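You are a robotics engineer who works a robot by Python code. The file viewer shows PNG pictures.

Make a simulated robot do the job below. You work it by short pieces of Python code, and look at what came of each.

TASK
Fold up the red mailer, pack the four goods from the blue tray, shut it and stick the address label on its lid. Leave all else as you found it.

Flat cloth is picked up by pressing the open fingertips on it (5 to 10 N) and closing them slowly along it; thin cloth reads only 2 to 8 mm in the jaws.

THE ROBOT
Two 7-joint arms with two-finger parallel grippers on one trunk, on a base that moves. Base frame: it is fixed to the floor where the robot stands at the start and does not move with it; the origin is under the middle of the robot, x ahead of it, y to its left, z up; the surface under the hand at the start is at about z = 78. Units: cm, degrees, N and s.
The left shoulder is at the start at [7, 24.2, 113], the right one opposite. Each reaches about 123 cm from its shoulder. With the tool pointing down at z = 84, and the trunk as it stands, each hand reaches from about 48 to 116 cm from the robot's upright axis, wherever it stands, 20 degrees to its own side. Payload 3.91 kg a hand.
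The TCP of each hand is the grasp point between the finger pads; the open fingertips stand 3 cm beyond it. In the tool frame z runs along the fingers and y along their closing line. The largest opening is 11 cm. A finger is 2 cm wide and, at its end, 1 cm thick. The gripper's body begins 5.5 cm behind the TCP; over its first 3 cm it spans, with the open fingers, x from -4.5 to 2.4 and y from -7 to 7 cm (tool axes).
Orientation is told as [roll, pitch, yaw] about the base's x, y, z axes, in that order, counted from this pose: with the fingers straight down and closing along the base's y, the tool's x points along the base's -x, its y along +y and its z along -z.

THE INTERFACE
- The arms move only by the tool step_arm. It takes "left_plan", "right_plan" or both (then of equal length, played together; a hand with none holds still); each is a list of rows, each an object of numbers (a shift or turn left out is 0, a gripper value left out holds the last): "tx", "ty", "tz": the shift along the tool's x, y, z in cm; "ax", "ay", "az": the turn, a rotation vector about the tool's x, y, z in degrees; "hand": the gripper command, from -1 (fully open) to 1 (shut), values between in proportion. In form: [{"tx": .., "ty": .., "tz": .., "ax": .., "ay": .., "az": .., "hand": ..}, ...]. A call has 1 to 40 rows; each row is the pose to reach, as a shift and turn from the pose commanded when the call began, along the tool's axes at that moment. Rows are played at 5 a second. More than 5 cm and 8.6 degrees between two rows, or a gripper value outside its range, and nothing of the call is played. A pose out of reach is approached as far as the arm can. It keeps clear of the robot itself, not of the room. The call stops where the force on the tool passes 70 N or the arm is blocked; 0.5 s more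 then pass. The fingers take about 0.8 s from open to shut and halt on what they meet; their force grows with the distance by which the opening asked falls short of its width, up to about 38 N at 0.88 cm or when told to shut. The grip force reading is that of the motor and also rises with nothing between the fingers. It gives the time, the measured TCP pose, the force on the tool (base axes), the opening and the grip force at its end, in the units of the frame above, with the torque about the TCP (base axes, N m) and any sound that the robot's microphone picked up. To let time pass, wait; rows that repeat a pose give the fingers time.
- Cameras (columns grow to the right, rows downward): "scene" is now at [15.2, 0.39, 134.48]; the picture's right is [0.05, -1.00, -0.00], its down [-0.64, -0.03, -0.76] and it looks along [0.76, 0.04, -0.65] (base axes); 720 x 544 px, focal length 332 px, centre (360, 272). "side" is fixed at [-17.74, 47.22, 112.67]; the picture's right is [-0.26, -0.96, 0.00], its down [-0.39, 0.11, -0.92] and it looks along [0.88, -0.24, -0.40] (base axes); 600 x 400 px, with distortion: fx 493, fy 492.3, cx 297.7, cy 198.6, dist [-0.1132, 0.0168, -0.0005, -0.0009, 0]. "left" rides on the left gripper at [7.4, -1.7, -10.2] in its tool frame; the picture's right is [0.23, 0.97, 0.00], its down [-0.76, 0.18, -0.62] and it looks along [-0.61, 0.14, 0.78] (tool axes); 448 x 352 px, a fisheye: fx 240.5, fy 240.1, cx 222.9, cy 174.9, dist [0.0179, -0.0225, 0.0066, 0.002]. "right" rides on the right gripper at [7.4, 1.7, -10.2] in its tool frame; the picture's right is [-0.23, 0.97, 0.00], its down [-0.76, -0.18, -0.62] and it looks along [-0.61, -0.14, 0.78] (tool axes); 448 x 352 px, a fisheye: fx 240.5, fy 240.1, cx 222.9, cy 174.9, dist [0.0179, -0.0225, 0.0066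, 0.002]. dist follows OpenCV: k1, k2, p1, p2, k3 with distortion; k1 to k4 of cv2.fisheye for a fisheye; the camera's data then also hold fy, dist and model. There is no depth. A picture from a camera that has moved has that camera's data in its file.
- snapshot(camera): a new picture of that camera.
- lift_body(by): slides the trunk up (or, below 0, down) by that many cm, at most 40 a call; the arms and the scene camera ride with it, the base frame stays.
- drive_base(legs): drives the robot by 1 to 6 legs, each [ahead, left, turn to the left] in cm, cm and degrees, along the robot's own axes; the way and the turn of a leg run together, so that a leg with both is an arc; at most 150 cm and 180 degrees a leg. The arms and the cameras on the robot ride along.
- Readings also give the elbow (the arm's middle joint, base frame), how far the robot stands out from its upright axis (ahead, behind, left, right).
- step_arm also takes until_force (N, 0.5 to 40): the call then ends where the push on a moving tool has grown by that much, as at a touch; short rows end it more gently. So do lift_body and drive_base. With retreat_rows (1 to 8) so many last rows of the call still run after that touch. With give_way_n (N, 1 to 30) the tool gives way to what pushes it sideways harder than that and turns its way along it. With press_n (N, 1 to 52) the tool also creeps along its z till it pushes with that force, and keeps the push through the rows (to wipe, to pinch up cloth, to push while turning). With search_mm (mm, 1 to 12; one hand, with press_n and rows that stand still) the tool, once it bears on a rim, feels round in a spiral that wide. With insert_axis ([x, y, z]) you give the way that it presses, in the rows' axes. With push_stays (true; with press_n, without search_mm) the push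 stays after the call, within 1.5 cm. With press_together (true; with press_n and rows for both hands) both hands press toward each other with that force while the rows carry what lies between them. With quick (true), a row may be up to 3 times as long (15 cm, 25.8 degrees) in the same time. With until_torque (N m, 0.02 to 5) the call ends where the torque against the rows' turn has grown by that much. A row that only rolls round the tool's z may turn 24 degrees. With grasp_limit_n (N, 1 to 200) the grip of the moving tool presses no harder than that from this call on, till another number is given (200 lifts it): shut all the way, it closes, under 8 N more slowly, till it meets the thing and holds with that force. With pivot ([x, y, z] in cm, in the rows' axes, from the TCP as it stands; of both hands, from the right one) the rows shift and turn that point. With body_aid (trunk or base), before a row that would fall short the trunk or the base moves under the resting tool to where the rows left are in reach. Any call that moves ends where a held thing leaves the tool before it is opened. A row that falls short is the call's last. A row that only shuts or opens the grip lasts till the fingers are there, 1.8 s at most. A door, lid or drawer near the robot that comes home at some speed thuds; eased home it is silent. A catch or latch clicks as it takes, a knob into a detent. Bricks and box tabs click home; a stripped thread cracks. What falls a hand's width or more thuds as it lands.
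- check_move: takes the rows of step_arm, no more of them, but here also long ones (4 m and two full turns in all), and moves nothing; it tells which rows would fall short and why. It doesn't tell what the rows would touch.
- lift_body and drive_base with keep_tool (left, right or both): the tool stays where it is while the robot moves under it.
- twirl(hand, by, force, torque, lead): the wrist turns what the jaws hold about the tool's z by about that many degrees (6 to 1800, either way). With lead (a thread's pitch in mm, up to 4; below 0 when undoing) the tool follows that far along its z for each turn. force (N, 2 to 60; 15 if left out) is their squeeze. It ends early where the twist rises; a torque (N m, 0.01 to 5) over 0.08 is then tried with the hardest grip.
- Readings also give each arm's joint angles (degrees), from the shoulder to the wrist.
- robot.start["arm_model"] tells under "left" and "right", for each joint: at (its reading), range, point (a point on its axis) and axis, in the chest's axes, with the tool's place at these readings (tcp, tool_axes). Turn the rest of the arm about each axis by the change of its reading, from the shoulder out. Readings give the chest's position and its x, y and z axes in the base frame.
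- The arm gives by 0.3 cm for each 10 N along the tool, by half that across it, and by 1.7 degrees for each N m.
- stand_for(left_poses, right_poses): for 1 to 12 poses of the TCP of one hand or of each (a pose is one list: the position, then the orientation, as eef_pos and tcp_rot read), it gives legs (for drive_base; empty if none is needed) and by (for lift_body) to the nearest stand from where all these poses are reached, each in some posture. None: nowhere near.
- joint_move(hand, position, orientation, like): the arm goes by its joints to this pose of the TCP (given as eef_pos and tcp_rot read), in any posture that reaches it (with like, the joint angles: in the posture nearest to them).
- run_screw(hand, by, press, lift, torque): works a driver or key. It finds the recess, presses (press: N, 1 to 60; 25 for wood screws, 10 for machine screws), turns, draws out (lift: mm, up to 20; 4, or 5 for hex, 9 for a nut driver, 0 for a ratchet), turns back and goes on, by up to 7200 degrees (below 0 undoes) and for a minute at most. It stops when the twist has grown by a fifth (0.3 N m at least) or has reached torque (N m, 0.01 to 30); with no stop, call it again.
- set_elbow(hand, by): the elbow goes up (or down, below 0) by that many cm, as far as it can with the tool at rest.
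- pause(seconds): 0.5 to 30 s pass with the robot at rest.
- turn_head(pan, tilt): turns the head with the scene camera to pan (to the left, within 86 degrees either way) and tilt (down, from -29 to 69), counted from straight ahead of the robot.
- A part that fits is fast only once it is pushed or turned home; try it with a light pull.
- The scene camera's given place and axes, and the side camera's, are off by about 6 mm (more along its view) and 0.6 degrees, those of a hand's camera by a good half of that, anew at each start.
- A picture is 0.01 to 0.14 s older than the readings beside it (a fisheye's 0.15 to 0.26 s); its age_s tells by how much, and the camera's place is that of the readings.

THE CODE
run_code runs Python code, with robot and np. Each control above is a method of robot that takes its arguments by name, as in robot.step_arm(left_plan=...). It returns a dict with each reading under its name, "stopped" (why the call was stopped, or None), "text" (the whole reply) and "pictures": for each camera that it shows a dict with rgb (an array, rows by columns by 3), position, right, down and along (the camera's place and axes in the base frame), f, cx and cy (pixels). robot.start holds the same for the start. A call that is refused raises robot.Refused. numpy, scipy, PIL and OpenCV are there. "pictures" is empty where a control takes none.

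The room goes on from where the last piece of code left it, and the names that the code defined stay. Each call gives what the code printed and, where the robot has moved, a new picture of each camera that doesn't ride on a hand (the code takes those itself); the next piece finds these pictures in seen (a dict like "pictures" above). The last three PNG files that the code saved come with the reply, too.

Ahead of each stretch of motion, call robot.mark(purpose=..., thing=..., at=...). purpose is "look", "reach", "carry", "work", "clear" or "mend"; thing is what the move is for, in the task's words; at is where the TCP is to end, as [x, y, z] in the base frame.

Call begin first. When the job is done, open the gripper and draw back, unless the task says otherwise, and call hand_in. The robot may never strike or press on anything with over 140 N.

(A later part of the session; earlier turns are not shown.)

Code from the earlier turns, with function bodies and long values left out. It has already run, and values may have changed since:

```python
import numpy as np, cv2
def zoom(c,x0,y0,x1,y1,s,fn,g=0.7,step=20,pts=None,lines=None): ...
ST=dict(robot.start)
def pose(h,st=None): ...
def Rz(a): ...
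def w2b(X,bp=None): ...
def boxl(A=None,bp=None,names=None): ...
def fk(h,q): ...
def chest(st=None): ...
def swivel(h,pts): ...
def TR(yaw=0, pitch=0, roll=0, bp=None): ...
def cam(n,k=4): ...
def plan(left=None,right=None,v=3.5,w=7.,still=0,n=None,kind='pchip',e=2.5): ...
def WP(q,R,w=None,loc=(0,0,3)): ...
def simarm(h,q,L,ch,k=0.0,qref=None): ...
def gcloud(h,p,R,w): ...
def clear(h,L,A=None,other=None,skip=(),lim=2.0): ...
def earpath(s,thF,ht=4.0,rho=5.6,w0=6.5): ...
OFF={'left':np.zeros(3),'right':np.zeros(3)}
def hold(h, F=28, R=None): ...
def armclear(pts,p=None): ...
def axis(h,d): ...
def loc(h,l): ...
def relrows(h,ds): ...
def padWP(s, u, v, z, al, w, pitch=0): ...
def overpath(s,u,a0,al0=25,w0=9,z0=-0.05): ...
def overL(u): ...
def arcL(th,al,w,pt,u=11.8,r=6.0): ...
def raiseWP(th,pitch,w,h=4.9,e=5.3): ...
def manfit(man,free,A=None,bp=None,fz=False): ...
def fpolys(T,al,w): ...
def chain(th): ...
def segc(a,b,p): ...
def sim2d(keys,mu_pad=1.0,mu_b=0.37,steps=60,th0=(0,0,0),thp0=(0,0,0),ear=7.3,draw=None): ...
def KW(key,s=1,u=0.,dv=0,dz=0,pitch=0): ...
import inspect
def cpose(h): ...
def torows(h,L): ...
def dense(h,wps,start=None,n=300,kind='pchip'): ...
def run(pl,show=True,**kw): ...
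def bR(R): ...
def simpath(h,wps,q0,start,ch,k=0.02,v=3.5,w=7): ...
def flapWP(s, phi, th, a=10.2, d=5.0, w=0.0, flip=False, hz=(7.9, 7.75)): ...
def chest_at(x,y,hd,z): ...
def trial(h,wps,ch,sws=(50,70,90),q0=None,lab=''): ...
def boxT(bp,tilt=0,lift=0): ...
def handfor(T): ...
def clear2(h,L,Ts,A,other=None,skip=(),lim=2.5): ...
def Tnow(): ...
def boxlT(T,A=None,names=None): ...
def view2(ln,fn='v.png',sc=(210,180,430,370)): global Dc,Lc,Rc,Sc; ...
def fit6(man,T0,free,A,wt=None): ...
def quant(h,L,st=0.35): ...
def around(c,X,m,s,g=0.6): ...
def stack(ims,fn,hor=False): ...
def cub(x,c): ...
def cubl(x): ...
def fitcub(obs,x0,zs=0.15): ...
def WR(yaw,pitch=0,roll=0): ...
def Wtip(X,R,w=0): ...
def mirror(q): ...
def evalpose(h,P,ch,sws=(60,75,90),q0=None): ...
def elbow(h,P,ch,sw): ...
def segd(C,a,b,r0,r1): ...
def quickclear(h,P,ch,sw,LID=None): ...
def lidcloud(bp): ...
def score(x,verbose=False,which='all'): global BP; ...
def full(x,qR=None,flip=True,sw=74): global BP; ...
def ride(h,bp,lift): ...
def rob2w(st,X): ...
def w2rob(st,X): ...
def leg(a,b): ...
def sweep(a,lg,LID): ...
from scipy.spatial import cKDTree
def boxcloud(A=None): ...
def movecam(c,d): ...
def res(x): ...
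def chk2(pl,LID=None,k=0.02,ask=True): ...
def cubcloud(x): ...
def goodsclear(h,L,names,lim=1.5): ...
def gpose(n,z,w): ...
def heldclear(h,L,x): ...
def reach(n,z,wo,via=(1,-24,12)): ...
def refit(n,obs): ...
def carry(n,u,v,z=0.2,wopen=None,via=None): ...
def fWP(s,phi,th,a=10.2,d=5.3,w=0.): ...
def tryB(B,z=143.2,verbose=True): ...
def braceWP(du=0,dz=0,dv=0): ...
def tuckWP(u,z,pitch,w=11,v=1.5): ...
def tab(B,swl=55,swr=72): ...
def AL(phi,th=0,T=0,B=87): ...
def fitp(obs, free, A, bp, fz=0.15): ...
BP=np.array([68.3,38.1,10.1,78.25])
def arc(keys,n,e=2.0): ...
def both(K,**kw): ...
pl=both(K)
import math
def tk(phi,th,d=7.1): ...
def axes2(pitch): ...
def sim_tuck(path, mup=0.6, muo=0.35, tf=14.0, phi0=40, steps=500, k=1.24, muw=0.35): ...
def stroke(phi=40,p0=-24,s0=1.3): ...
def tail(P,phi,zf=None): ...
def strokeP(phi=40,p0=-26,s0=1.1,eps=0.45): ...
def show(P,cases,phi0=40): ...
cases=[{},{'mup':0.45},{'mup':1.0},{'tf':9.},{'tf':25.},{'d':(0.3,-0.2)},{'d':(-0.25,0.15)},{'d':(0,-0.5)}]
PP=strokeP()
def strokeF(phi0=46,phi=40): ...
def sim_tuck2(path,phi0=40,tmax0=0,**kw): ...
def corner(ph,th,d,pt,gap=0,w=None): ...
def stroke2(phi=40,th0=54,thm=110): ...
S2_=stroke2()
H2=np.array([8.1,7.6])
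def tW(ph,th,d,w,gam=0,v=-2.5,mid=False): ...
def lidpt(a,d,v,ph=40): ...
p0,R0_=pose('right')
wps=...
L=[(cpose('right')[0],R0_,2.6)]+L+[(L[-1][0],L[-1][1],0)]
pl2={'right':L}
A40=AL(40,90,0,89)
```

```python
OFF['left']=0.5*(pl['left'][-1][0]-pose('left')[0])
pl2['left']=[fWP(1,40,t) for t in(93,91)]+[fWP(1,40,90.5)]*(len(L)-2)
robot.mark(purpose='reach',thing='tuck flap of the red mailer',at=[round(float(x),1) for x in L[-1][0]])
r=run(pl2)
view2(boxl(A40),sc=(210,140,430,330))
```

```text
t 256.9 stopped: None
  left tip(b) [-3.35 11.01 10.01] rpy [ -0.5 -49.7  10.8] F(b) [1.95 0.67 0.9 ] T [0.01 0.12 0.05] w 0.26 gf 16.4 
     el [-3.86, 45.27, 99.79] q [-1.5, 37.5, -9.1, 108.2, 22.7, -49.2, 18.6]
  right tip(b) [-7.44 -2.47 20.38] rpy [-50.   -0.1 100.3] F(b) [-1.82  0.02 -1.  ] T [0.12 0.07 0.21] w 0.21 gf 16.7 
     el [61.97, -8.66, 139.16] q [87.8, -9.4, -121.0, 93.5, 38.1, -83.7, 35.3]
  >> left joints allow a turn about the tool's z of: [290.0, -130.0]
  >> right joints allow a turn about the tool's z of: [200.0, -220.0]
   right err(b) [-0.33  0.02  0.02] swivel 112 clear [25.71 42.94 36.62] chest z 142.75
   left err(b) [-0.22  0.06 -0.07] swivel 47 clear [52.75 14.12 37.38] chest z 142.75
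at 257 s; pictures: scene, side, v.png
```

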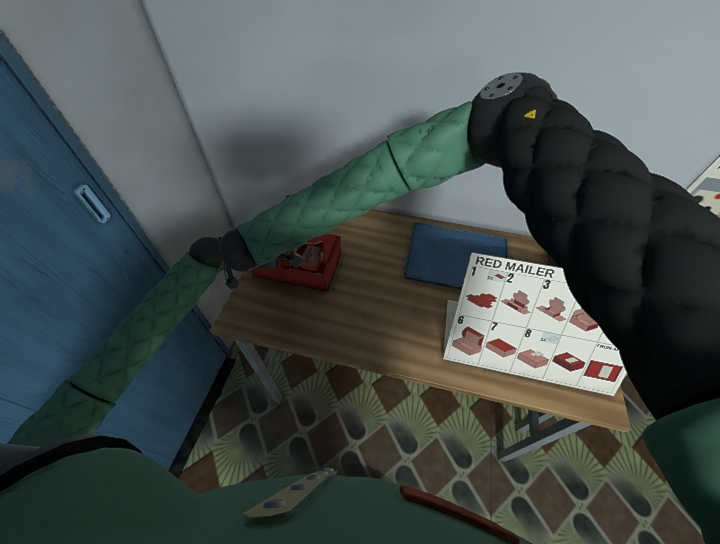

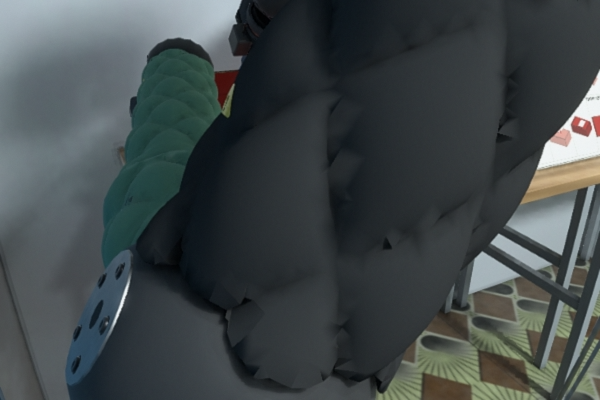

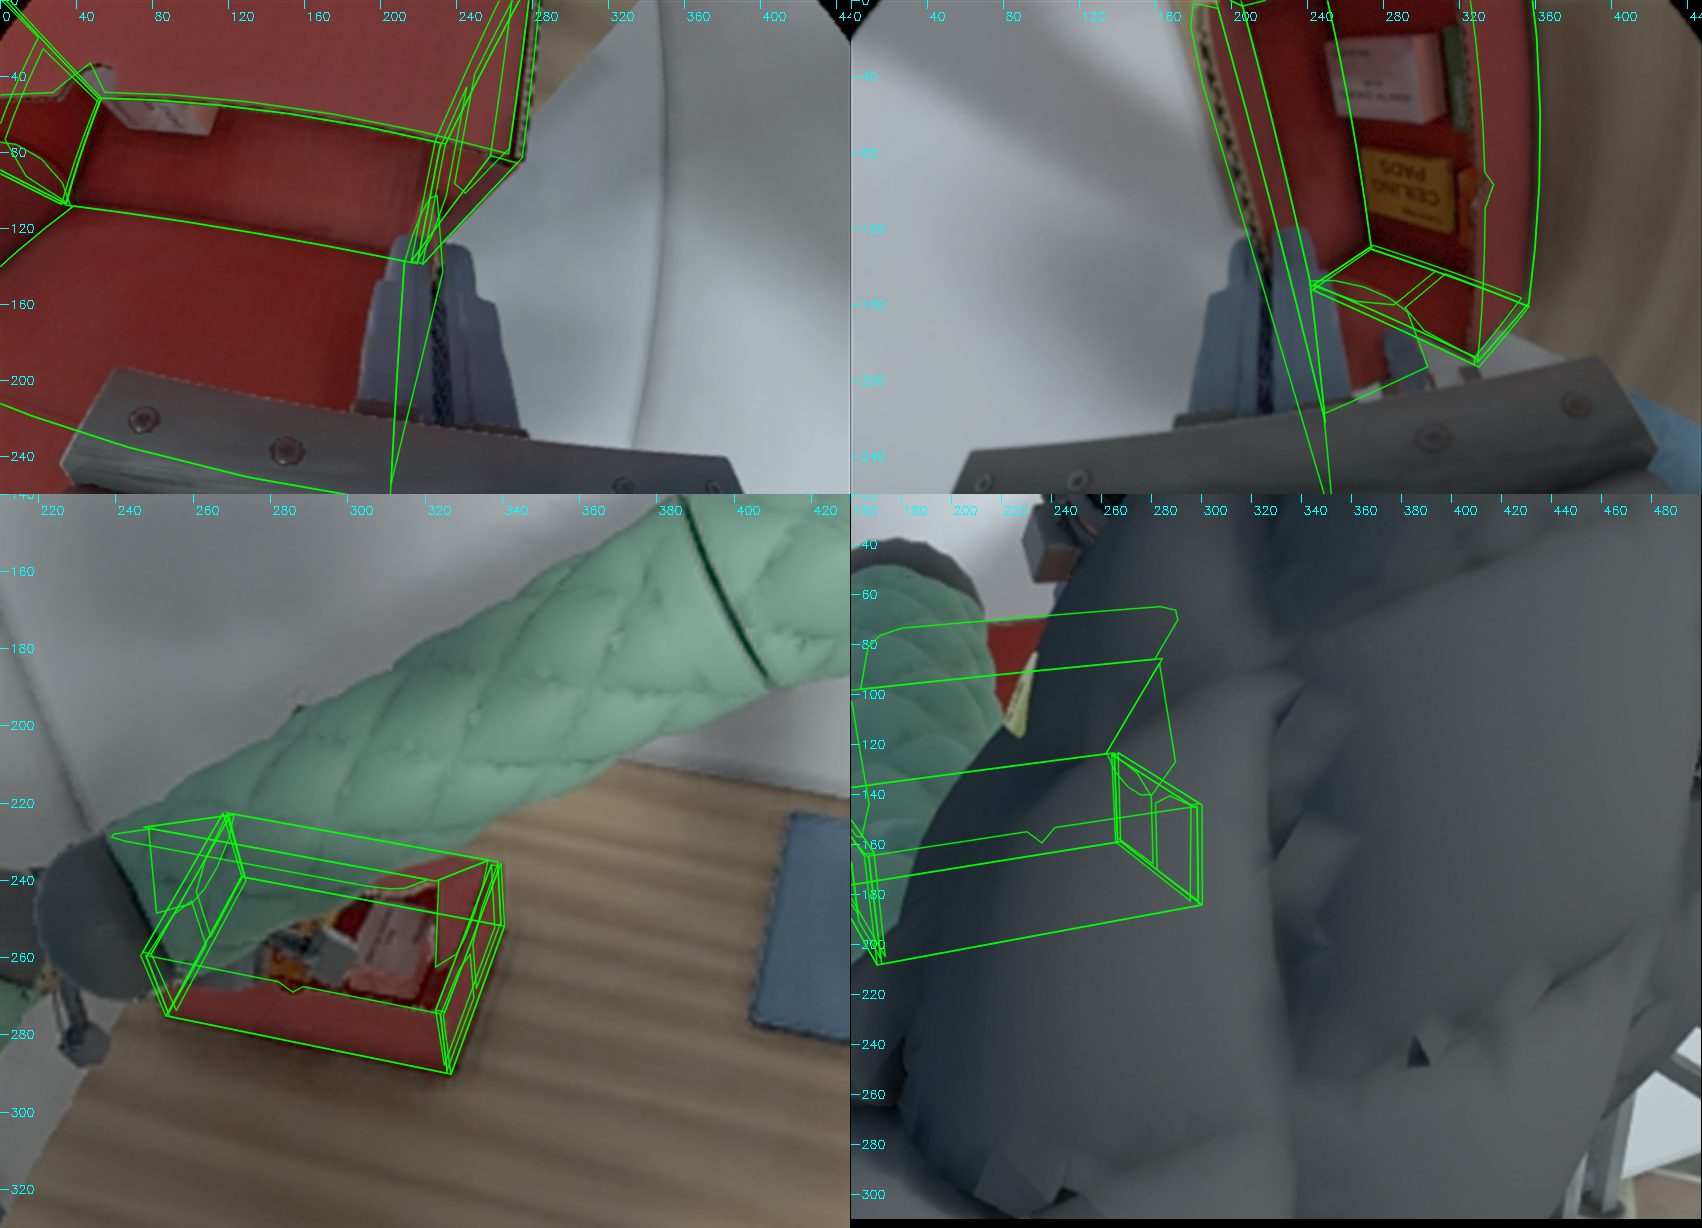

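```python
OFF['left']=0.5*(pl2['left'][-1][0]-pose('left')[0])
def braceWP(du=0,dz=0,dv=0): return WP((8.45+du,-0.5+dv,3.2+dz),TR(-90,0,-28),11,(0,-7.0,3))
wps=[fWP(1,40,90.5,14.4,w=2.6),WP((-5.5,16.8,13.5),TR(-8,42,2),2.6),WP((3,17.5,13),TR(-45,22,0),6),WP((13,13,10),TR(-78,6,-10),11),braceWP(2.2,1.2,3),braceWP(1.2),braceWP(0.5)]
L=plan(left=wps,v=3.2,w=8,e=2)['left'];L=quant('left',[(cpose('left')[0],pose('left')[1],2.6)]+[(p,R,max(w,2.6)) for p,R,w in L])
pl3={'left':L};chk2(pl3,boxcloud(A40));clear('left',L[2:],A40,lim=3)
o=simarm('left',ST['left_joint angles'],L,chest(),0.02);print([(round(swivel('left',fk('left',x[0])[2])),round(float(armclear(x[1],l[0])[1]),1)) for x,l in zip(o,L)])
```

```text
{'left': 22} every row is in reach
   left arm card/leftwall/backwall/box [50.7  4.2  8.2 -0.3] q [ 46.  24. -39.  49.  71. -82. -89.] sw 48.0
left 20 near: {('body', 'T'): (-0.02, 2), ('f+', 'dl'): (1.19, 0), ('f-', 'dl'): (0.39, 12), ('body', 'otherhand'): (2.88, 0), ('body', 'lid'): (2.23, 7), ('f-', 'lid'): (0.41, 12), ('body', 'dl'): (2.78, 7), ('f-', 'bel'): (1.48, 13), ('f-', 'ol'): (1.19, 13), ('f-', 'gl'): (1.19, 13), ('f-', 'il'): (1.33, 13), ('f-', 'B'): (0.91, 19), ('body', 'B'): (2.43, 19), ('low', 'z'): (2.73, 19)}
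[(47, 14.2), (48, 13.9), (49, 13.0), (52, 10.6), (57, 7.7), (61, 5.6), (63, 4.6), (64, 4.2), (64, 4.4), (64, 4.9), (63, 5.7), (63, 6.8), (62, 8.3), (61, 10.2), (59, 12.5), (58, 15.3), (55, 18.2), (52, 21.2), (50, 23.9), (49, 25.3), (48, 25.5), (48, 25.0)]
at 257 s; pictures: scene, side
```

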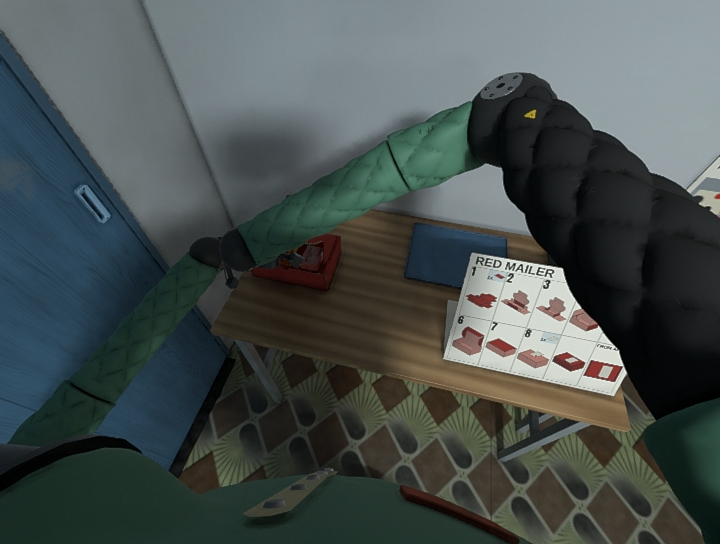

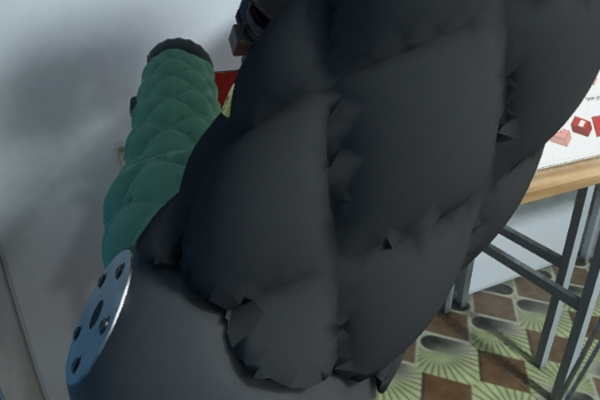

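```python
def braceWP(du=0,dz=0,dv=0,ro=-48): return WP((8.45+du,-2.0+dv,2.4+dz),TR(-90,0,ro),11,(0,-7.0,3))
def cW(p,v=1.5): return WP((p[0],v,p[1]),TR(90,p[2],0),p[3],(0,p[3]/2,3))
RP=[tW(40,0,4.5,0.3,mid=True),tW(40,45,4.5,0.3,mid=True),cW(S2_[0]),cW(S2_[5]),cW(S2_[-1]),WP((-3,1.5,7.6),TR(90,0,0),8,(0,-4,3))]
for ro in(-42,-52):
    wps=[fWP(1,40,90.5,14.4,w=2.6),WP((-5.5,17,13.5),TR(-8,42,2),2.6),WP((4,18,13.5),TR(-42,22,-2),5),WP((15,14.5,11),TR(-74,6,-16),10),braceWP(2.8,2.0,5,ro*0.85),braceWP(1.3,0,0,ro),braceWP(0.5,0,0,ro)]
    L=plan(left=wps,v=3.2,w=8,e=2)['left'];L=quant('left',[(cpose('left')[0],pose('left')[1],2.6)]+[(p,R,max(w,2.6)) for p,R,w in L])
    pl3={'left':L};chk2(pl3,boxcloud(A40),ask=False);clear('left',L[3:],A40,lim=2.5)
    o=simarm('left',ST['left_joint angles'],L,chest(),0.02);pts=o[-1][1];print(w2b(pts[3]),w2b(pts[5]))
    print('  right hand to left forearm',[round(float(segd(gcloud('right',*P),pts[3],pts[5],7,4.2)),1) for P in RP],'during',round(min(segd(gcloud('right',*RP[0]),x[1][3],x[1][5],7,4.2) for x in o),1))
```

```text
left arm card/leftwall/backwall/box [50.8  4.1  7.5 -2.5] q [ 45.  21. -31.  41.  78. -84. -99.] sw 41.0
left 20 near: {('body', 'T'): (0.02, 1), ('f-', 'dl'): (0.93, 0), ('low', 'z'): (1.73, 18), ('f-', 'B'): (0.91, 19), ('body', 'B'): (0.91, 19), ('f-', 'lid'): (0.91, 19), ('body', 'lid'): (0.92, 19), ('f-', 'base'): (2.33, 19)}
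[-32.49   8.73  30.76] [15.95 12.72 18.75]
  right hand to left forearm [-0.0, 3.1, -1.8, -1.7, -2.5, -1.9] during -1.0
   left arm card/leftwall/backwall/box [49.3  4.1  7.4 -3. ] q [  47.   19.  -26.   32.   83.  -87. -106.] sw 36.0
left 20 near: {('body', 'T'): (0.01, 1), ('f-', 'dl'): (0.93, 0), ('low', 'z'): (1.61, 18), ('f-', 'B'): (0.91, 19), ('body', 'B'): (0.91, 19), ('f-', 'lid'): (0.91, 19), ('body', 'lid'): (0.91, 19), ('f-', 'base'): (2.24, 19), ('body', 'dl'): (2.46, 19)}
[-30.87   7.03  31.62] [15.95 15.34 15.95]
  right hand to left forearm [-2.2, 2.7, -2.3, -2.0, -3.0, -2.0] during -3.1
at 257 s; pictures: none, as the robot has not moved
```

```python
def make_sim(tmax0):
    src=inspect.getsource(sim_tuck).replace('def sim_tuck(','def _st(').replace('muw=0.35):','muw=0.35,W=3.5,mut=0.35,mul=None):').replace('q=[math.radians(phi0),0.]','bx=0.;bv=0.;ba=0.;q=[math.radians(phi0),0.57*max(0,math.radians(%g-15))]'%tmax0).replace('tmax=0;','tmax=math.radians(%g);'%tmax0)
    src=src.replace('(j/steps);p=','(j/steps);x[0]-=bx+0.1;p=').replace("('r0',w,mup)","('r0',w,mul or mup)")
    src=src.replace('            Q[0]+=T\n','            Q[0]+=T\n            fm=mut*max(0.1,W-Fs[1]);Tb=-40*(bx-ba)\n            if abs(Tb)>fm: Tb=math.copysign(fm,Tb);ba=bx+Tb/40\n            bv=bv*0.9+(Fs[0]+Tb)/400;bx+=bv\n')
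    src=src.replace('tx,tz,Fs[0],Fs[1]))','tx,tz,Fs[0],Fs[1],bx))')
    g={'math':math,'np':np};exec(src,g);return g['_st']
st108=make_sim(108)
def test(P,cases,f=None):
    for kw in cases:
        kw=dict(kw);dx=kw.pop('d',(0,0));o=(f or st108)(P+[dx[0],dx[1],0,0],steps=400,**kw)
        print(kw,dx,'phi',o[:,0].round().astype(int),'th',o[:,1].round().astype(int),'slide',o[:,6].round(1),'F',np.abs(o[:,4:6]).max(0).round(1),'end',o[-1,2:4].round(1))
S2_=stroke2()
test(S2_,[{'W':50},{},{'W':2.},{'W':6.},{'mup':0.4},{'mup':0.4,'W':2.}])
```

```text
{'W': 50} (0, 0) phi [40 40 40 39 35 30 26 22] th [ 55  70  85  97 106 106 106 105] slide [0.  0.  0.1 0.1 0.1 0.2 0.2 0.2] F [7.2 6.6] end [-7.   6.3]
{} (0, 0) phi [40 40 40 37 32 27 21 17] th [55 70 84 90 89 84 75 70] slide [0.  0.  0.1 0.7 1.3 1.6 2.2 2.5] F [2.7 3.8] end [-10.9   6.5]
{'W': 2.0} (0, 0) phi [40 40 40 36 31 26 20 17] th [55 69 83 82 82 77 70 70] slide [0.  0.1 0.2 1.2 1.8 2.1 2.5 2.5] F [1.8 3.1] end [-10.9   6.5]
{'W': 6.0} (0, 0) phi [40 40 40 39 34 28 22 18] th [55 70 85 97 98 93 83 75] slide [0.  0.  0.1 0.1 0.7 1.1 1.7 2.2] F [3.8 4.6] end [-10.4   6.3]
{'mup': 0.4} (0, 0) phi [40 40 40 37 32 27 21 17] th [55 70 84 89 89 84 75 73] slide [0.  0.  0.1 0.7 1.3 1.6 2.2 2.3] F [2.6 3.5] end [-10.6   6.4]
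{'mup': 0.4, 'W': 2.0} (0, 0) phi [40 40 40 35 31 25 20 17] th [55 69 83 82 81 76 72 71] slide [0.  0.1 0.2 1.3 1.9 2.1 2.4 2.4] F [1.8 2.9] end [-10.8   6.4]
at 257 s; pictures: none, as the robot has not moved
```

```python
def corner2(ph,th,d,a,gap=0,gl=0):
    nl=np.array([np.sin(np.radians(ph)),np.cos(np.radians(ph))]);r=H2+a*np.array([-nl[1],nl[0]])+nl*(0.15+gl)
    b=np.radians(ph-th);n=np.array([np.sin(b),np.cos(b)]);c0=tk(ph,th,d)+n*(0.15+gap);c=c0
    for _ in range(3):
        y_=(r-c)/np.linalg.norm(r-c);c=c0+n*max(0,y_@n)
    return [*c,np.degrees(np.arctan2(*(r-c)[::-1])),np.linalg.norm(r-c)]
def stroke3(th0=54,thm=112,a=6.8,ds=(5.6,5.6,5.5,5.2,4.8,4.3,3.9,3.6)):
    K=[(42,th0,ds[0],a+2.6,0.8,0.8),(41,66,ds[1],a+1.9,0,0.2),(39.5,78,ds[2],a+1.0,0,0),(37,92,ds[3],a+0.3,0,-0.1),(34,104,ds[4],a,0,-0.15),(30,thm,ds[5],a,0,-0.2),(25,thm,ds[6],a,0,-0.2),(20,thm,ds[7],a,0,-0.2)]
    return np.array([corner2(*k) for k in K])
for a_ in(6.8,8.0):
    S3_=stroke3(a=a_);print(S3_.round(1).tolist())
    test(S3_,[{},{'W':2.},{'mup':0.4},{'mup':0.4,'W':2.},{'mup':1.0},{'tf':8.,'phi0':46},{'tf':25.},{'d':(0.4,0)},{'d':(-0.4,0)},{'d':(0,0.3)},{'d':(0,-0.3)}])
```

```text
[[-9.0, 17.6, -15.8, 11.2], [-8.6, 15.4, -10.2, 10.6], [-8.1, 14.1, -7.6, 10.4], [-7.3, 12.7, -4.4, 9.8], [-6.4, 11.7, -2.1, 8.9], [-5.9, 11.0, -0.6, 8.1], [-6.2, 10.2, 1.6, 8.1], [-6.3, 9.2, 4.5, 8.1]]
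{} (0, 0) phi [40 39 37 34 30 25 20] th [ 64  76  90 100 108 107 106] slide [-0.   0.   0.1  0.2  0.2  0.2  0.2] F [4.7 9.9] end [-6.9  6. ]
{'W': 2.0} (0, 0) phi [40 39 37 33 29 24 20] th [ 64  76  90  97 105 104 103] slide [-0.   0.   0.1  0.4  0.4  0.4  0.4] F [3.6 8.8] end [-7.3  5.8]
{'mup': 0.4} (0, 0) phi [40 39 37 34 30 25 20] th [ 64  77  90 102 109 108 107] slide [0.  0.  0.1 0.1 0.1 0.1 0.1] F [4.1 8.4] end [-6.7  5.9]
{'mup': 0.4, 'W': 2.0} (0, 0) phi [40 39 37 33 29 25 20] th [ 64  77  90 100 108 107 106] slide [0.  0.  0.1 0.2 0.2 0.2 0.2] F [3.5 8. ] end [-6.9  5.8]
{'mup': 1.0} (0, 0) phi [40 39 36 32 29 24 19] th [ 63  76  88  94 101 101 100] slide [-0.   0.   0.3  0.7  0.7  0.7  0.7] F [ 4.8 10.9] end [-7.6  5.6]
{'tf': 8.0, 'phi0': 46} (0, 0) phi [41 38 35 31 27 22 18] th [ 65  74  86  93 100 100  99] slide [0.3 0.3 0.4 0.7 0.7 0.7 0.7] F [3.4 7. ] end [-7.7  5.4]
{'tf': 25.0} (0, 0) phi [40 40 37 34 31 26 21] th [ 63  77  91 102 109 108 107] slide [-0.   0.   0.1  0.1  0.1  0.1  0.2] F [ 5.3 12. ] end [-6.8  6.1]
{} (0.4, 0) phi [40 39 36 33 30 25 20] th [ 65  79  90 100 107 106 105] slide [-0.   0.   0.4  0.6  0.7  0.7  0.7] F [4.5 9.7] end [-7.   5.9]
{} (-0.4, 0) phi [40 38 35 31 28 23 18] th [ 62  73  85  93 100 100  99] slide [-0.   0.   0.1  0.3  0.3  0.3  0.3] F [3.8 8.1] end [-7.7  5.4]
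{} (0, 0.3) phi [40 39 38 36 32 27 22] th [ 61  74  90 101 108 107 105] slide [-0.   0.   0.1  0.1  0.1  0.2  0.2] F [4.6 9.9] end [-7.   6.5]
{} (0, -0.3) phi [40 38 35 31 27 23 18] th [ 66  78  90  99 107 106 105] slide [-0.   0.   0.1  0.3  0.3  0.3  0.3] F [4.4 9.8] end [-7.   5.4]
[[-9.0, 17.6, -12.8, 10.1], [-8.6, 15.4, -6.5, 9.5], [-8.1, 14.1, -3.8, 9.4], [-7.3, 12.7, -0.2, 8.8], [-6.4, 11.7, 2.5, 7.9], [-5.9, 11.0, 4.2, 7.1], [-6.2, 10.2, 6.0, 7.0], [-6.3, 9.2, 8.6, 7.0]]
{} (0, 0) phi [40 39 37 33 29 24 19] th [ 64  76  90  98 105 104 103] slide [-0.   0.   0.1  0.4  0.4  0.4  0.4] F [3.6 7.1] end [-7.3  5.8]
{'W': 2.0} (0, 0) phi [40 39 35 31 28 22 18] th [ 64  76  86  93 100 100  99] slide [-0.   0.   0.4  0.8  0.8  0.8  0.8] F [2.6 5.9] end [-7.7  5.4]
{'mup': 0.4} (0, 0) phi [40 39 37 33 29 24 20] th [ 64  77  90 100 107 106 105] slide [0.  0.  0.1 0.2 0.2 0.2 0.2] F [3.4 6.4] end [-7.   5.8]
{'mup': 0.4, 'W': 2.0} (0, 0) phi [40 39 37 32 28 24 19] th [ 64  77  90  97 104 103 102] slide [0.  0.  0.1 0.4 0.5 0.5 0.5] F [2.5 5.5] end [-7.4  5.6]
{'mup': 1.0} (0, 0) phi [40 39 36 32 28 23 18] th [ 63  76  86  93 100 100  99] slide [-0.   0.   0.4  0.8  0.8  0.8  0.8] F [3.9 8.1] end [-7.7  5.4]
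{'tf': 8.0, 'phi0': 46} (0, 0) phi [41 39 35 31 27 21 17] th [ 65  74  85  91  98 100  99] slide [0.3 0.3 0.5 0.8 0.8 1.1 1.1] F [2.9 5. ] end [-7.7  5.2]
{'tf': 25.0} (0, 0) phi [40 40 37 34 30 25 20] th [ 63  77  90 101 108 107 106] slide [-0.   0.   0.1  0.2  0.2  0.2  0.2] F [4.5 9.7] end [-6.9  5.9]
{} (0.4, 0) phi [40 39 36 33 29 24 20] th [ 65  79  90  98 106 105 104] slide [-0.   0.   0.4  0.7  0.7  0.7  0.8] F [3.7 7.3] end [-7.2  5.8]
{} (-0.4, 0) phi [40 38 35 31 27 22 18] th [ 62  73  85  92  99 100  99] slide [-0.   0.   0.1  0.4  0.4  0.5  0.5] F [3.3 6.1] end [-7.7  5.3]
{} (0, 0.3) phi [40 39 38 34 31 26 21] th [ 61  74  90  98 105 103 102] slide [-0.   0.   0.1  0.3  0.4  0.4  0.4] F [3.7 7.2] end [-7.4  6.2]
{} (0, -0.3) phi [40 38 35 31 27 22 18] th [ 66  78  90  97 105 104 103] slide [-0.   0.   0.1  0.5  0.5  0.5  0.4] F [3.6 7.1] end [-7.2  5.3]
at 257 s; pictures: none, as the robot has not moved
```

```python
st75=make_sim(75)
def stroke4(a=6.3,thm=117,ph0=45):
    K=[(ph0,34,6.3,a+7,0.8,3.0),(ph0-1,48,6.3,a+4.6,0,1.8),(ph0-3,62,6.2,a+3.3,0,0.6),(39.5,76,5.9,a+2.0,0,0),(37,90,5.5,a+0.6,0,-0.1),(34,104,5.0,a,0,-0.15),(31,thm,4.5,a,0,-0.2),(25,thm,4.0,a,0,-0.2),(20,thm,3.7,a,0,-0.2)]
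    P=np.array([corner2(*k) for k in K]);P[:,3]=np.minimum(P[:,3],11);return P
S4_=stroke4();print(S4_.round(1).tolist())
cs=[{},{'W':2.},{'mup':0.4},{'mup':0.4,'W':2.,'muo':0.3},{'mup':1.0},{'tf':8.},{'tf':8.,'W':2.},{'tf':25.},{'d':(0.4,0)},{'d':(-0.4,0)},{'d':(0,0.3)},{'d':(0,-0.3)}]
test(S4_,[{**c,'phi0':45} for c in cs],st75)
```

```text
[[-8.7, 20.6, -8.3, 9.8], [-9.2, 18.0, -7.3, 10.9], [-9.2, 15.9, -7.0, 10.7], [-8.6, 14.0, -5.4, 10.4], [-7.6, 12.5, -4.2, 10.2], [-6.5, 11.5, -2.5, 9.4], [-5.5, 11.0, -1.6, 8.2], [-5.8, 10.1, 0.9, 8.2], [-6.0, 9.2, 3.8, 8.2]]
{'phi0': 45} (0, 0) phi [45 43 40 32 26 24 20 16] th [49 63 75 73 75 88 85 82] slide [-0.   0.   0.1  1.1  1.8  1.8  1.8  1.8] F [3.1 5.9] end [-9.6  5.3]
{'W': 2.0, 'phi0': 45} (0, 0) phi [45 43 37 28 23 20 15 12] th [49 63 68 56 56 56 50 48] slide [-0.   0.   0.6  2.2  2.9  3.3  3.3  3.3] F [2.3 4.2] end [-12.7   6.7]
{'mup': 0.4, 'phi0': 45} (0, 0) phi [45 43 40 37 34 31 26 21] th [ 50  63  75  88 102 114 113 113] slide [-0.   0.   0.1  0.1  0.1  0.1  0.1  0.1] F [4.  9.6] end [-6.1  6. ]
{'mup': 0.4, 'W': 2.0, 'muo': 0.3, 'phi0': 45} (0, 0) phi [45 43 38 29 23 19 15 12] th [50 63 72 61 60 52 48 46] slide [-0.   0.   0.3  1.9  2.6  3.5  3.5  3.4] F [2.  3.5] end [-12.8   6.8]
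{'mup': 1.0, 'phi0': 45} (0, 0) phi [44 42 38 28 23 21 17 14] th [48 62 71 58 58 68 64 61] slide [-0.   0.   0.5  2.1  2.8  2.8  2.7  2.7] F [3.6 6.3] end [-11.6   6. ]
{'tf': 8.0, 'phi0': 45} (0, 0) phi [45 43 38 28 23 19 15 12] th [50 64 71 59 59 54 49 47] slide [0.  0.  0.4 2.  2.7 3.4 3.4 3.4] F [2.6 3.6] end [-12.7   6.8]
{'tf': 8.0, 'W': 2.0, 'phi0': 45} (0, 0) phi [45 43 35 27 22 19 15 12] th [50 64 60 52 52 51 46 44] slide [0.  0.  1.3 2.5 3.1 3.6 3.6 3.6] F [1.8 2.8] end [-12.9   6.9]
{'tf': 25.0, 'phi0': 45} (0, 0) phi [45 43 40 37 35 32 26 21] th [ 50  64  76  89 102 114 113 112] slide [-0.   0.   0.1  0.1  0.1  0.1  0.1  0.1] F [ 5.3 13.3] end [-6.2  6.2]
{'phi0': 45} (0.4, 0) phi [44 42 41 38 35 33 27 22] th [ 49  64  78  91 104 116 115 114] slide [-0.   0.   0.1  0.3  0.3  0.3  0.3  0.4] F [ 5.4 12. ] end [-6.   6.3]
{'phi0': 45} (-0.4, 0) phi [45 43 38 30 25 22 17 12] th [49 62 70 65 66 77 64 53] slide [-0.   0.   0.1  1.2  1.9  1.9  2.2  2.6] F [2.8 4.4] end [-12.3   6.4]
{'phi0': 45} (0, 0.3) phi [45 43 41 39 36 34 28 23] th [ 47  62  75  88 101 113 112 111] slide [-0.   0.   0.1  0.1  0.1  0.1  0.1  0.2] F [ 5.1 11.2] end [-6.4  6.6]
{'phi0': 45} (0, -0.3) phi [44 42 38 28 23 20 14 11] th [51 64 75 64 65 70 51 48] slide [-0.   0.   0.1  1.6  2.2  2.5  3.1  3.1] F [3.  4.9] end [-12.6   6.1]
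at 257 s; pictures: none, as the robot has not moved
```

```python
def stroke5(a=9.0,thm=113,ph0=46,th0=34):
    K=[(ph0,th0,6.4,a+4.5,0.8,3.0),(ph0-1,48,6.3,a+3,0,2.4),(ph0-2.5,62,6.0,a+2,0,1.6),(41.5,76,5.6,a+1.2,0,0.8),(39,90,5.1,a+0.5,0,0.2),(36,102,4.7,a,0,0),(33,thm,4.3,a,0,-0.05),(26,thm,4.0,a,0,-0.05),(20,thm,3.8,a,0,-0.05)]
    P=np.array([corner2(*k) for k in K]);P[:,3]=np.minimum(P[:,3],11);return P
S5_=stroke5();print(S5_.round(1).tolist())
cs=[{},{'mup':0.35,'muo':0.3},{'mup':1.0},{'tf':8.},{'tf':5.,'mup':0.4},{'tf':25.},{'d':(0.4,0)},{'d':(-0.4,0)},{'d':(0,0.3)},{'d':(0,-0.4)}]
test(S5_,[{**c,'phi0':46,'W':60} for c in cs],st75)
print('prefold 60');test(stroke5(th0=26),[{**c,'phi0':46,'W':60} for c in cs[:4]],make_sim(60))
def ridgeWP(dz=0,dv=0,ro=-14,w=9.): return WP((2.0,12.2+dv,7.72+dz),TR(-90,0,ro),w,(-0.25,0,3))
print(Rz(BP[2]).T@TR(-90,0,-14))
wps=[fWP(1,40,90.5,14.4,w=2.6),WP((-5.5,16,13.5),TR(-10,40,0),2.6),WP((-1,17,12.5),TR(-55,14,-8),6),ridgeWP(2.5,1.2),ridgeWP(0.5)]
L=plan(left=wps,v=3.0,w=8,e=2)['left'];L=quant('left',[(cpose('left')[0],pose('left')[1],2.6)]+[(p,R,max(w,2.6)) for p,R,w in L])
pl3={'left':L};chk2(pl3,boxcloud(A40));clear('left',L[3:],A40,lim=2.5)
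o=simarm('left',ST['left_joint angles'],L,chest(),0.02);pts=o[-1][1];print(w2b(pts[3]),w2b(pts[5]),[round(float(armclear(x[1],l[0])[1]),1) for x,l in zip(o,L)])
RP=[tW(40,0,4.5,0.3,mid=True),tW(49,75,4.7,0.3,mid=True),cW(S5_[0]),cW(S5_[5]),cW(S5_[-1]),WP((-3,1.5,7.6),TR(90,0,0),8,(0,-4,3))]
gl_=cKDTree(gcloud('left',*L[-1]))
print('  right hand to left forearm',[round(float(segd(gcloud('right',*P),pts[3],pts[5],7,4.2)),1) for P in RP],'to left hand',[round(float(gl_.query(gcloud('right',*P))[0].min()),1) for P in RP])
```

```text
[[-8.6, 21.0, -8.6, 9.7], [-9.1, 18.3, -2.1, 10.5], [-8.8, 16.4, 0.2, 10.1], [-8.1, 14.7, 2.2, 9.2], [-7.2, 13.4, 3.2, 8.1], [-6.4, 12.4, 4.9, 7.3], [-5.7, 11.8, 7.6, 6.3], [-6.1, 10.3, 11.9, 6.2], [-6.3, 9.0, 16.2, 6.2]]
{'phi0': 46, 'W': 60} (0, 0) phi [45 45 44 40 37 34 27 21] th [ 49  64  79  90 100 110 109 108] slide [-0.   0.   0.   0.1  0.1  0.1  0.1  0.1] F [5.3 7.5] end [-6.6  6.1]
{'mup': 0.35, 'muo': 0.3, 'phi0': 46, 'W': 60} (0, 0) phi [46 45 44 40 36 33 27 21] th [ 50  65  80  90 100 110 109 109] slide [-0.   0.   0.   0.1  0.1  0.1  0.1  0.1] F [4.2 5.8] end [-6.6  6. ]
{'mup': 1.0, 'phi0': 46, 'W': 60} (0, 0) phi [45 45 44 41 37 34 27 21] th [ 49  64  79  89  99 109 108 107] slide [-0.   0.   0.   0.2  0.2  0.2  0.2  0.2] F [ 8.8 11.1] end [-6.8  6.2]
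{'tf': 8.0, 'phi0': 46, 'W': 60} (0, 0) phi [46 45 45 40 36 34 27 21] th [ 50  65  80  90  99 110 109 108] slide [0.  0.  0.1 0.1 0.1 0.1 0.1 0.1] F [5.3 6.8] end [-6.6  6.1]
{'tf': 5.0, 'mup': 0.4, 'phi0': 46, 'W': 60} (0, 0) phi [47 42 39 38 36 33 26 21] th [ 52  58  69  87 100 110 109 109] slide [0.  0.  0.1 0.1 0.1 0.1 0.1 0.1] F [4.5 5.1] end [-6.6  6. ]
{'tf': 25.0, 'phi0': 46, 'W': 60} (0, 0) phi [46 45 45 41 37 34 27 21] th [ 50  65  80  90 100 110 109 108] slide [-0.   0.   0.   0.1  0.1  0.1  0.1  0.1] F [5.3 8.9] end [-6.6  6.1]
{'phi0': 46, 'W': 60} (0.4, 0) phi [45 45 44 42 38 35 28 22] th [ 49  65  81  94 104 114 114 113] slide [-0.   0.   0.1  0.1  0.1  0.1  0.1  0.2] F [6. 8.] end [-6.1  6.3]
{'phi0': 46, 'W': 60} (-0.4, 0) phi [46 45 44 39 35 32 26 20] th [ 49  64  78  85  94 104 104 103] slide [-0.   0.   0.1  0.1  0.1  0.1  0.1  0.1] F [5.1 7. ] end [-7.3  5.9]
{'phi0': 46, 'W': 60} (0, 0.3) phi [46 46 45 42 38 35 28 23] th [ 47  63  78  89  99 108 108 108] slide [-0.   0.   0.   0.1  0.1  0.1  0.1  0.2] F [6.5 7.4] end [-6.8  6.5]
{'phi0': 46, 'W': 60} (0, -0.4) phi [45 44 43 39 35 32 25 19] th [ 51  66  81  90 100 111 110 110] slide [-0.   0.   0.1  0.1  0.1  0.1  0.1  0.1] F [5.2 7.7] end [-6.4  5.5]
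prefold 60
{'phi0': 46, 'W': 60} (0, 0) phi [45 44 44 40 37 34 27 21] th [ 47  63  79  90 100 110 109 108] slide [0.  0.  0.1 0.1 0.1 0.1 0.1 0.1] F [5.3 7.5] end [-6.6  6.1]
{'mup': 0.35, 'muo': 0.3, 'phi0': 46, 'W': 60} (0, 0) phi [45 44 44 40 36 33 27 21] th [ 47  63  78  90 100 110 109 109] slide [0.  0.  0.1 0.1 0.1 0.1 0.1 0.1] F [4.2 5.8] end [-6.6  6. ]
{'mup': 1.0, 'phi0': 46, 'W': 60} (0, 0) phi [45 44 44 41 37 34 27 21] th [ 47  63  79  89  99 109 108 107] slide [0.  0.  0.1 0.2 0.2 0.2 0.2 0.2] F [ 8.8 11.1] end [-6.8  6.2]
{'tf': 8.0, 'phi0': 46, 'W': 60} (0, 0) phi [45 45 44 40 36 34 27 21] th [ 48  64  79  90  99 110 109 108] slide [0.  0.  0.1 0.1 0.1 0.1 0.1 0.1] F [5.3 6.8] end [-6.6  6.1]
[[-0.    1.    0.  ]
 [ 0.97  0.   -0.24]
 [-0.24 -0.   -0.97]]
{'left': 19} every row is in reach
   left arm card/leftwall/backwall/box [52.6  2.9 23.7  7.1] q [ 36.  46. -42.  79.  69. -84. -77.] sw 64.0
left 16 near: {('body', 'T'): (-0.18, 15), ('f-', 'dl'): (0.47, 15), ('f+', 'lid'): (0.48, 15), ('body', 'lid'): (-0.28, 15), ('f+', 'dl'): (0.48, 15), ('f+', 'B'): (0.78, 15), ('f-', 'fel'): (1.15, 15), ('f+', 'bel'): (0.8, 15), ('body', 'dl'): (0.11, 15), ('f+', 'ol'): (0.49, 15), ('f-', 'ol'): (0.49, 15), ('f+', 'gl'): (0.49, 15), ('f-', 'gl'): (0.49, 15), ('f+', 'il'): (0.66, 15), ('f-', 'il'): (0.66, 15), ('f-', 'lid'): (2.39, 15)}
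[-47.    26.99  34.03] [ 2.   17.76 29.51] [14.2, 13.9, 13.1, 10.8, 7.4, 5.2, 3.9, 3.1, 2.9, 2.9, 3.2, 3.6, 4.1, 4.7, 5.4, 6.3, 7.6, 8.5, 8.7]
  right hand to left forearm [13.0, 17.4, 7.6, 7.4, 7.7, 7.5] to left hand [12.4, 11.8, 6.2, 5.0, 4.3, 4.1]
at 257 s; pictures: scene, side
```

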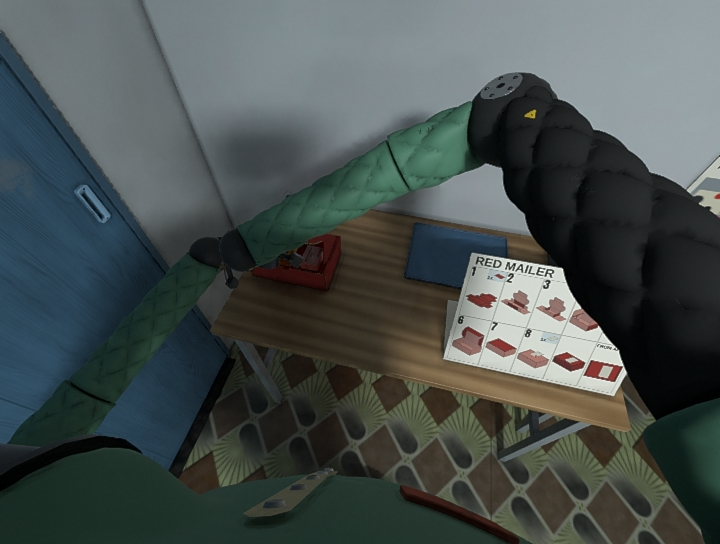

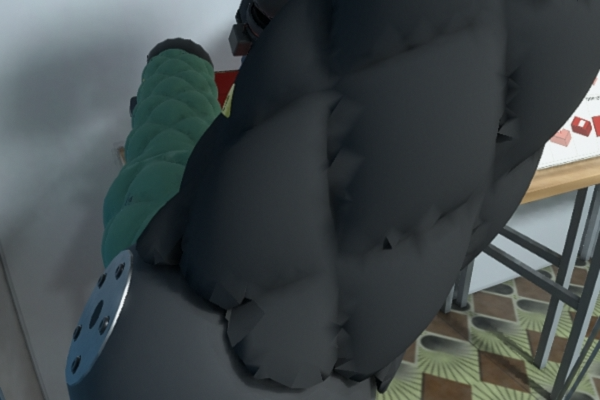

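```python
def ridgeWP(dz=0,dv=0,ro=-16,w=8.5): return WP((2.2,12.2+dv,7.72+dz),TR(-90,0,ro),w,(-0.25,0,3))
wps=[fWP(1,40,90.5,14.4,w=2.6),WP((-5.0,16.2,13.2),TR(-14,38,5),2.6),WP((-0.5,16.6,12),TR(-58,10,3),5.5),WP((2,14.8,10.2),TR(-86,1,-8),8.5),ridgeWP(0.6,0.1)]
L=plan(left=wps,v=3.0,w=8,e=2)['left'];L=quant('left',[(cpose('left')[0],pose('left')[1],2.6)]+[(p,R,max(w,2.6)) for p,R,w in L])
pl3={'left':L};chk2(pl3,boxcloud(A40));clear('left',L[3:-2],A40,lim=2.0)
o=simarm('left',ST['left_joint angles'],L,chest(),0.02);mw=min(float(armclear(x[1],l[0])[1]) for x,l in zip(o,L));print(mw)
if mw>3.5:
    robot.mark(purpose='reach',thing='left wall of the red mailer',at=[round(float(x),1) for x in L[-1][0]])
    r=run(pl3)
    view2(boxl(A40),sc=(210,140,430,330))
```

```text
{'left': 19} every row is in reach
   left arm card/leftwall/backwall/box [52.7  4.6 23.5  7.1] q [ 36.  45. -40.  78.  70. -85. -78.] sw 63.0
left 14 near: {('body', 'T'): (-1.11, 3), ('f-', 'dl'): (0.83, 0), ('body', 'lid'): (1.46, 13), ('body', 'dl'): (1.91, 13)}
4.619445551167381
t 261.5 stopped: None
  left tip(b) [ 1.94 12.4   8.18] rpy [  0.2 -16.1 -80.2] F(b) [-0.42  0.48  0.  ] T [0. 0. 0.] w 8.44 gf 0.0 
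     el [15.85, 55.42, 111.63] q [33.6, 45.2, -37.0, 80.4, 68.9, -85.2, -78.1]
  right tip(b) [-7.24 -2.38 20.34] rpy [-50.3  -0.3  99.8] F(b) [ 0.49 -0.7   2.  ] T [ 0.12 -0.12 -0.11] w 0.23 gf 16.8 
     el [62.04, -8.43, 139.07] q [87.8, -9.5, -121.0, 93.6, 38.0, -84.3, 35.8]
  >> left joints allow a turn about the tool's z of: [90.0, -280.0]
   left err(b) [-0.27 -0.13 -0.07] swivel 62 clear [57.93  8.96 24.05] chest z 142.86
at 262 s; pictures: scene, side, v.png
```

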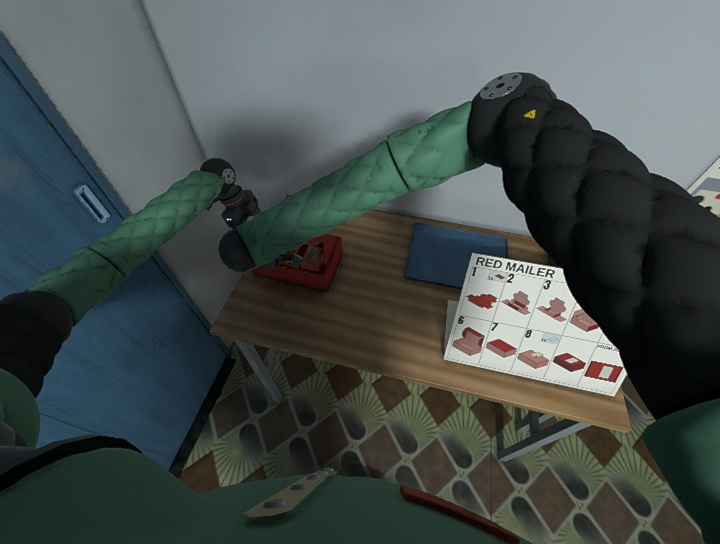

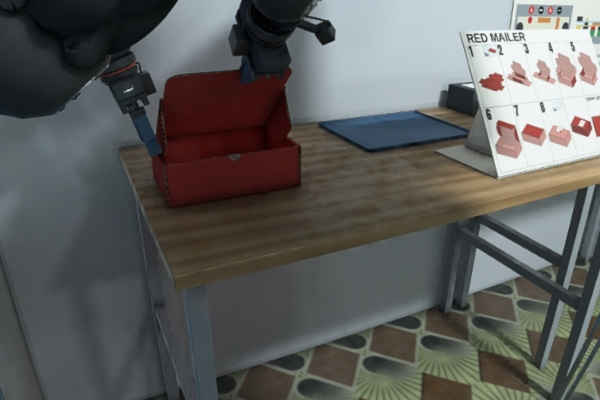

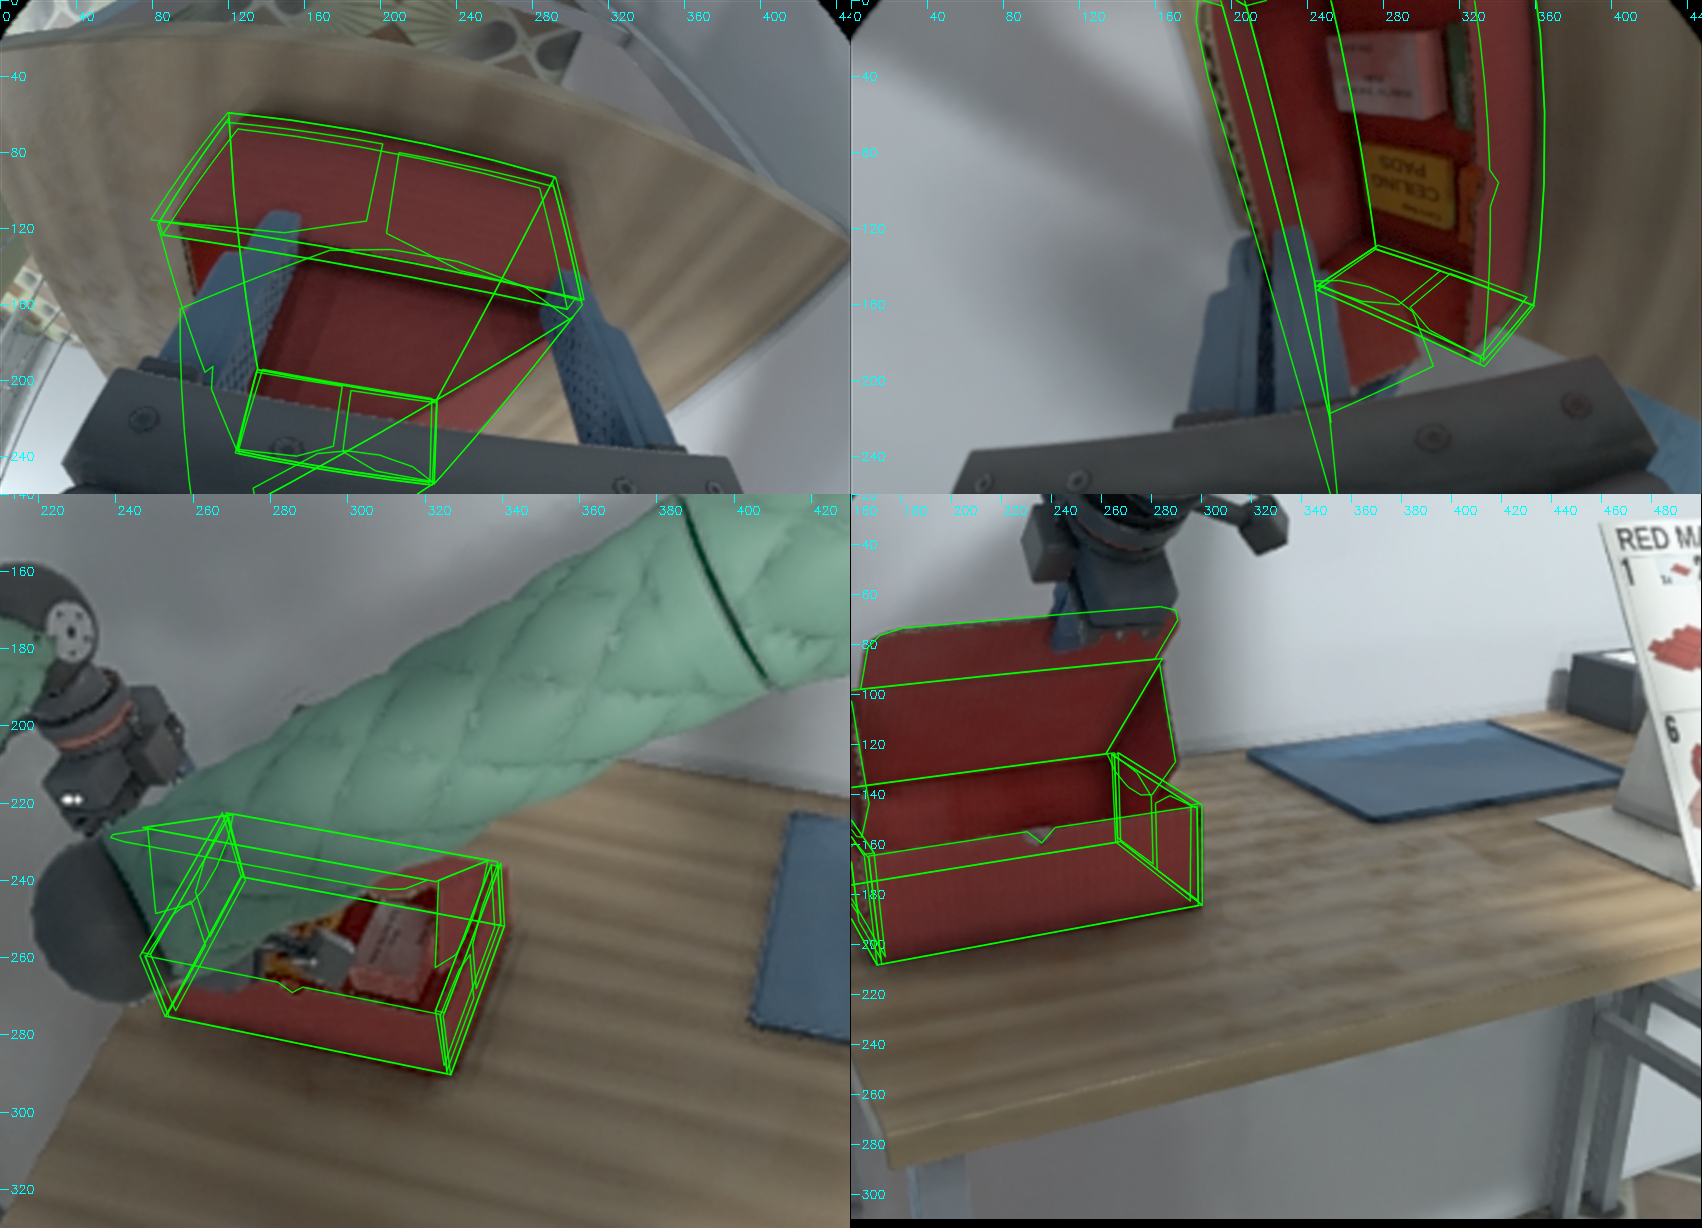

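```python
Lc=cam('left',10);Rc=cam('right',10);Dc=cam('side',10)
stack([zoom(Lc,70,45,330,235,6,None,0.5,step=10)],'a.png')
stack([zoom(Rc,170,0,380,220,4.5,None,0.5,step=10),zoom(Dc,145,55,310,215,6,None,0.55,step=10)],'b.png',True)
```

```text
at 262 s; pictures: a.png, b.png
```

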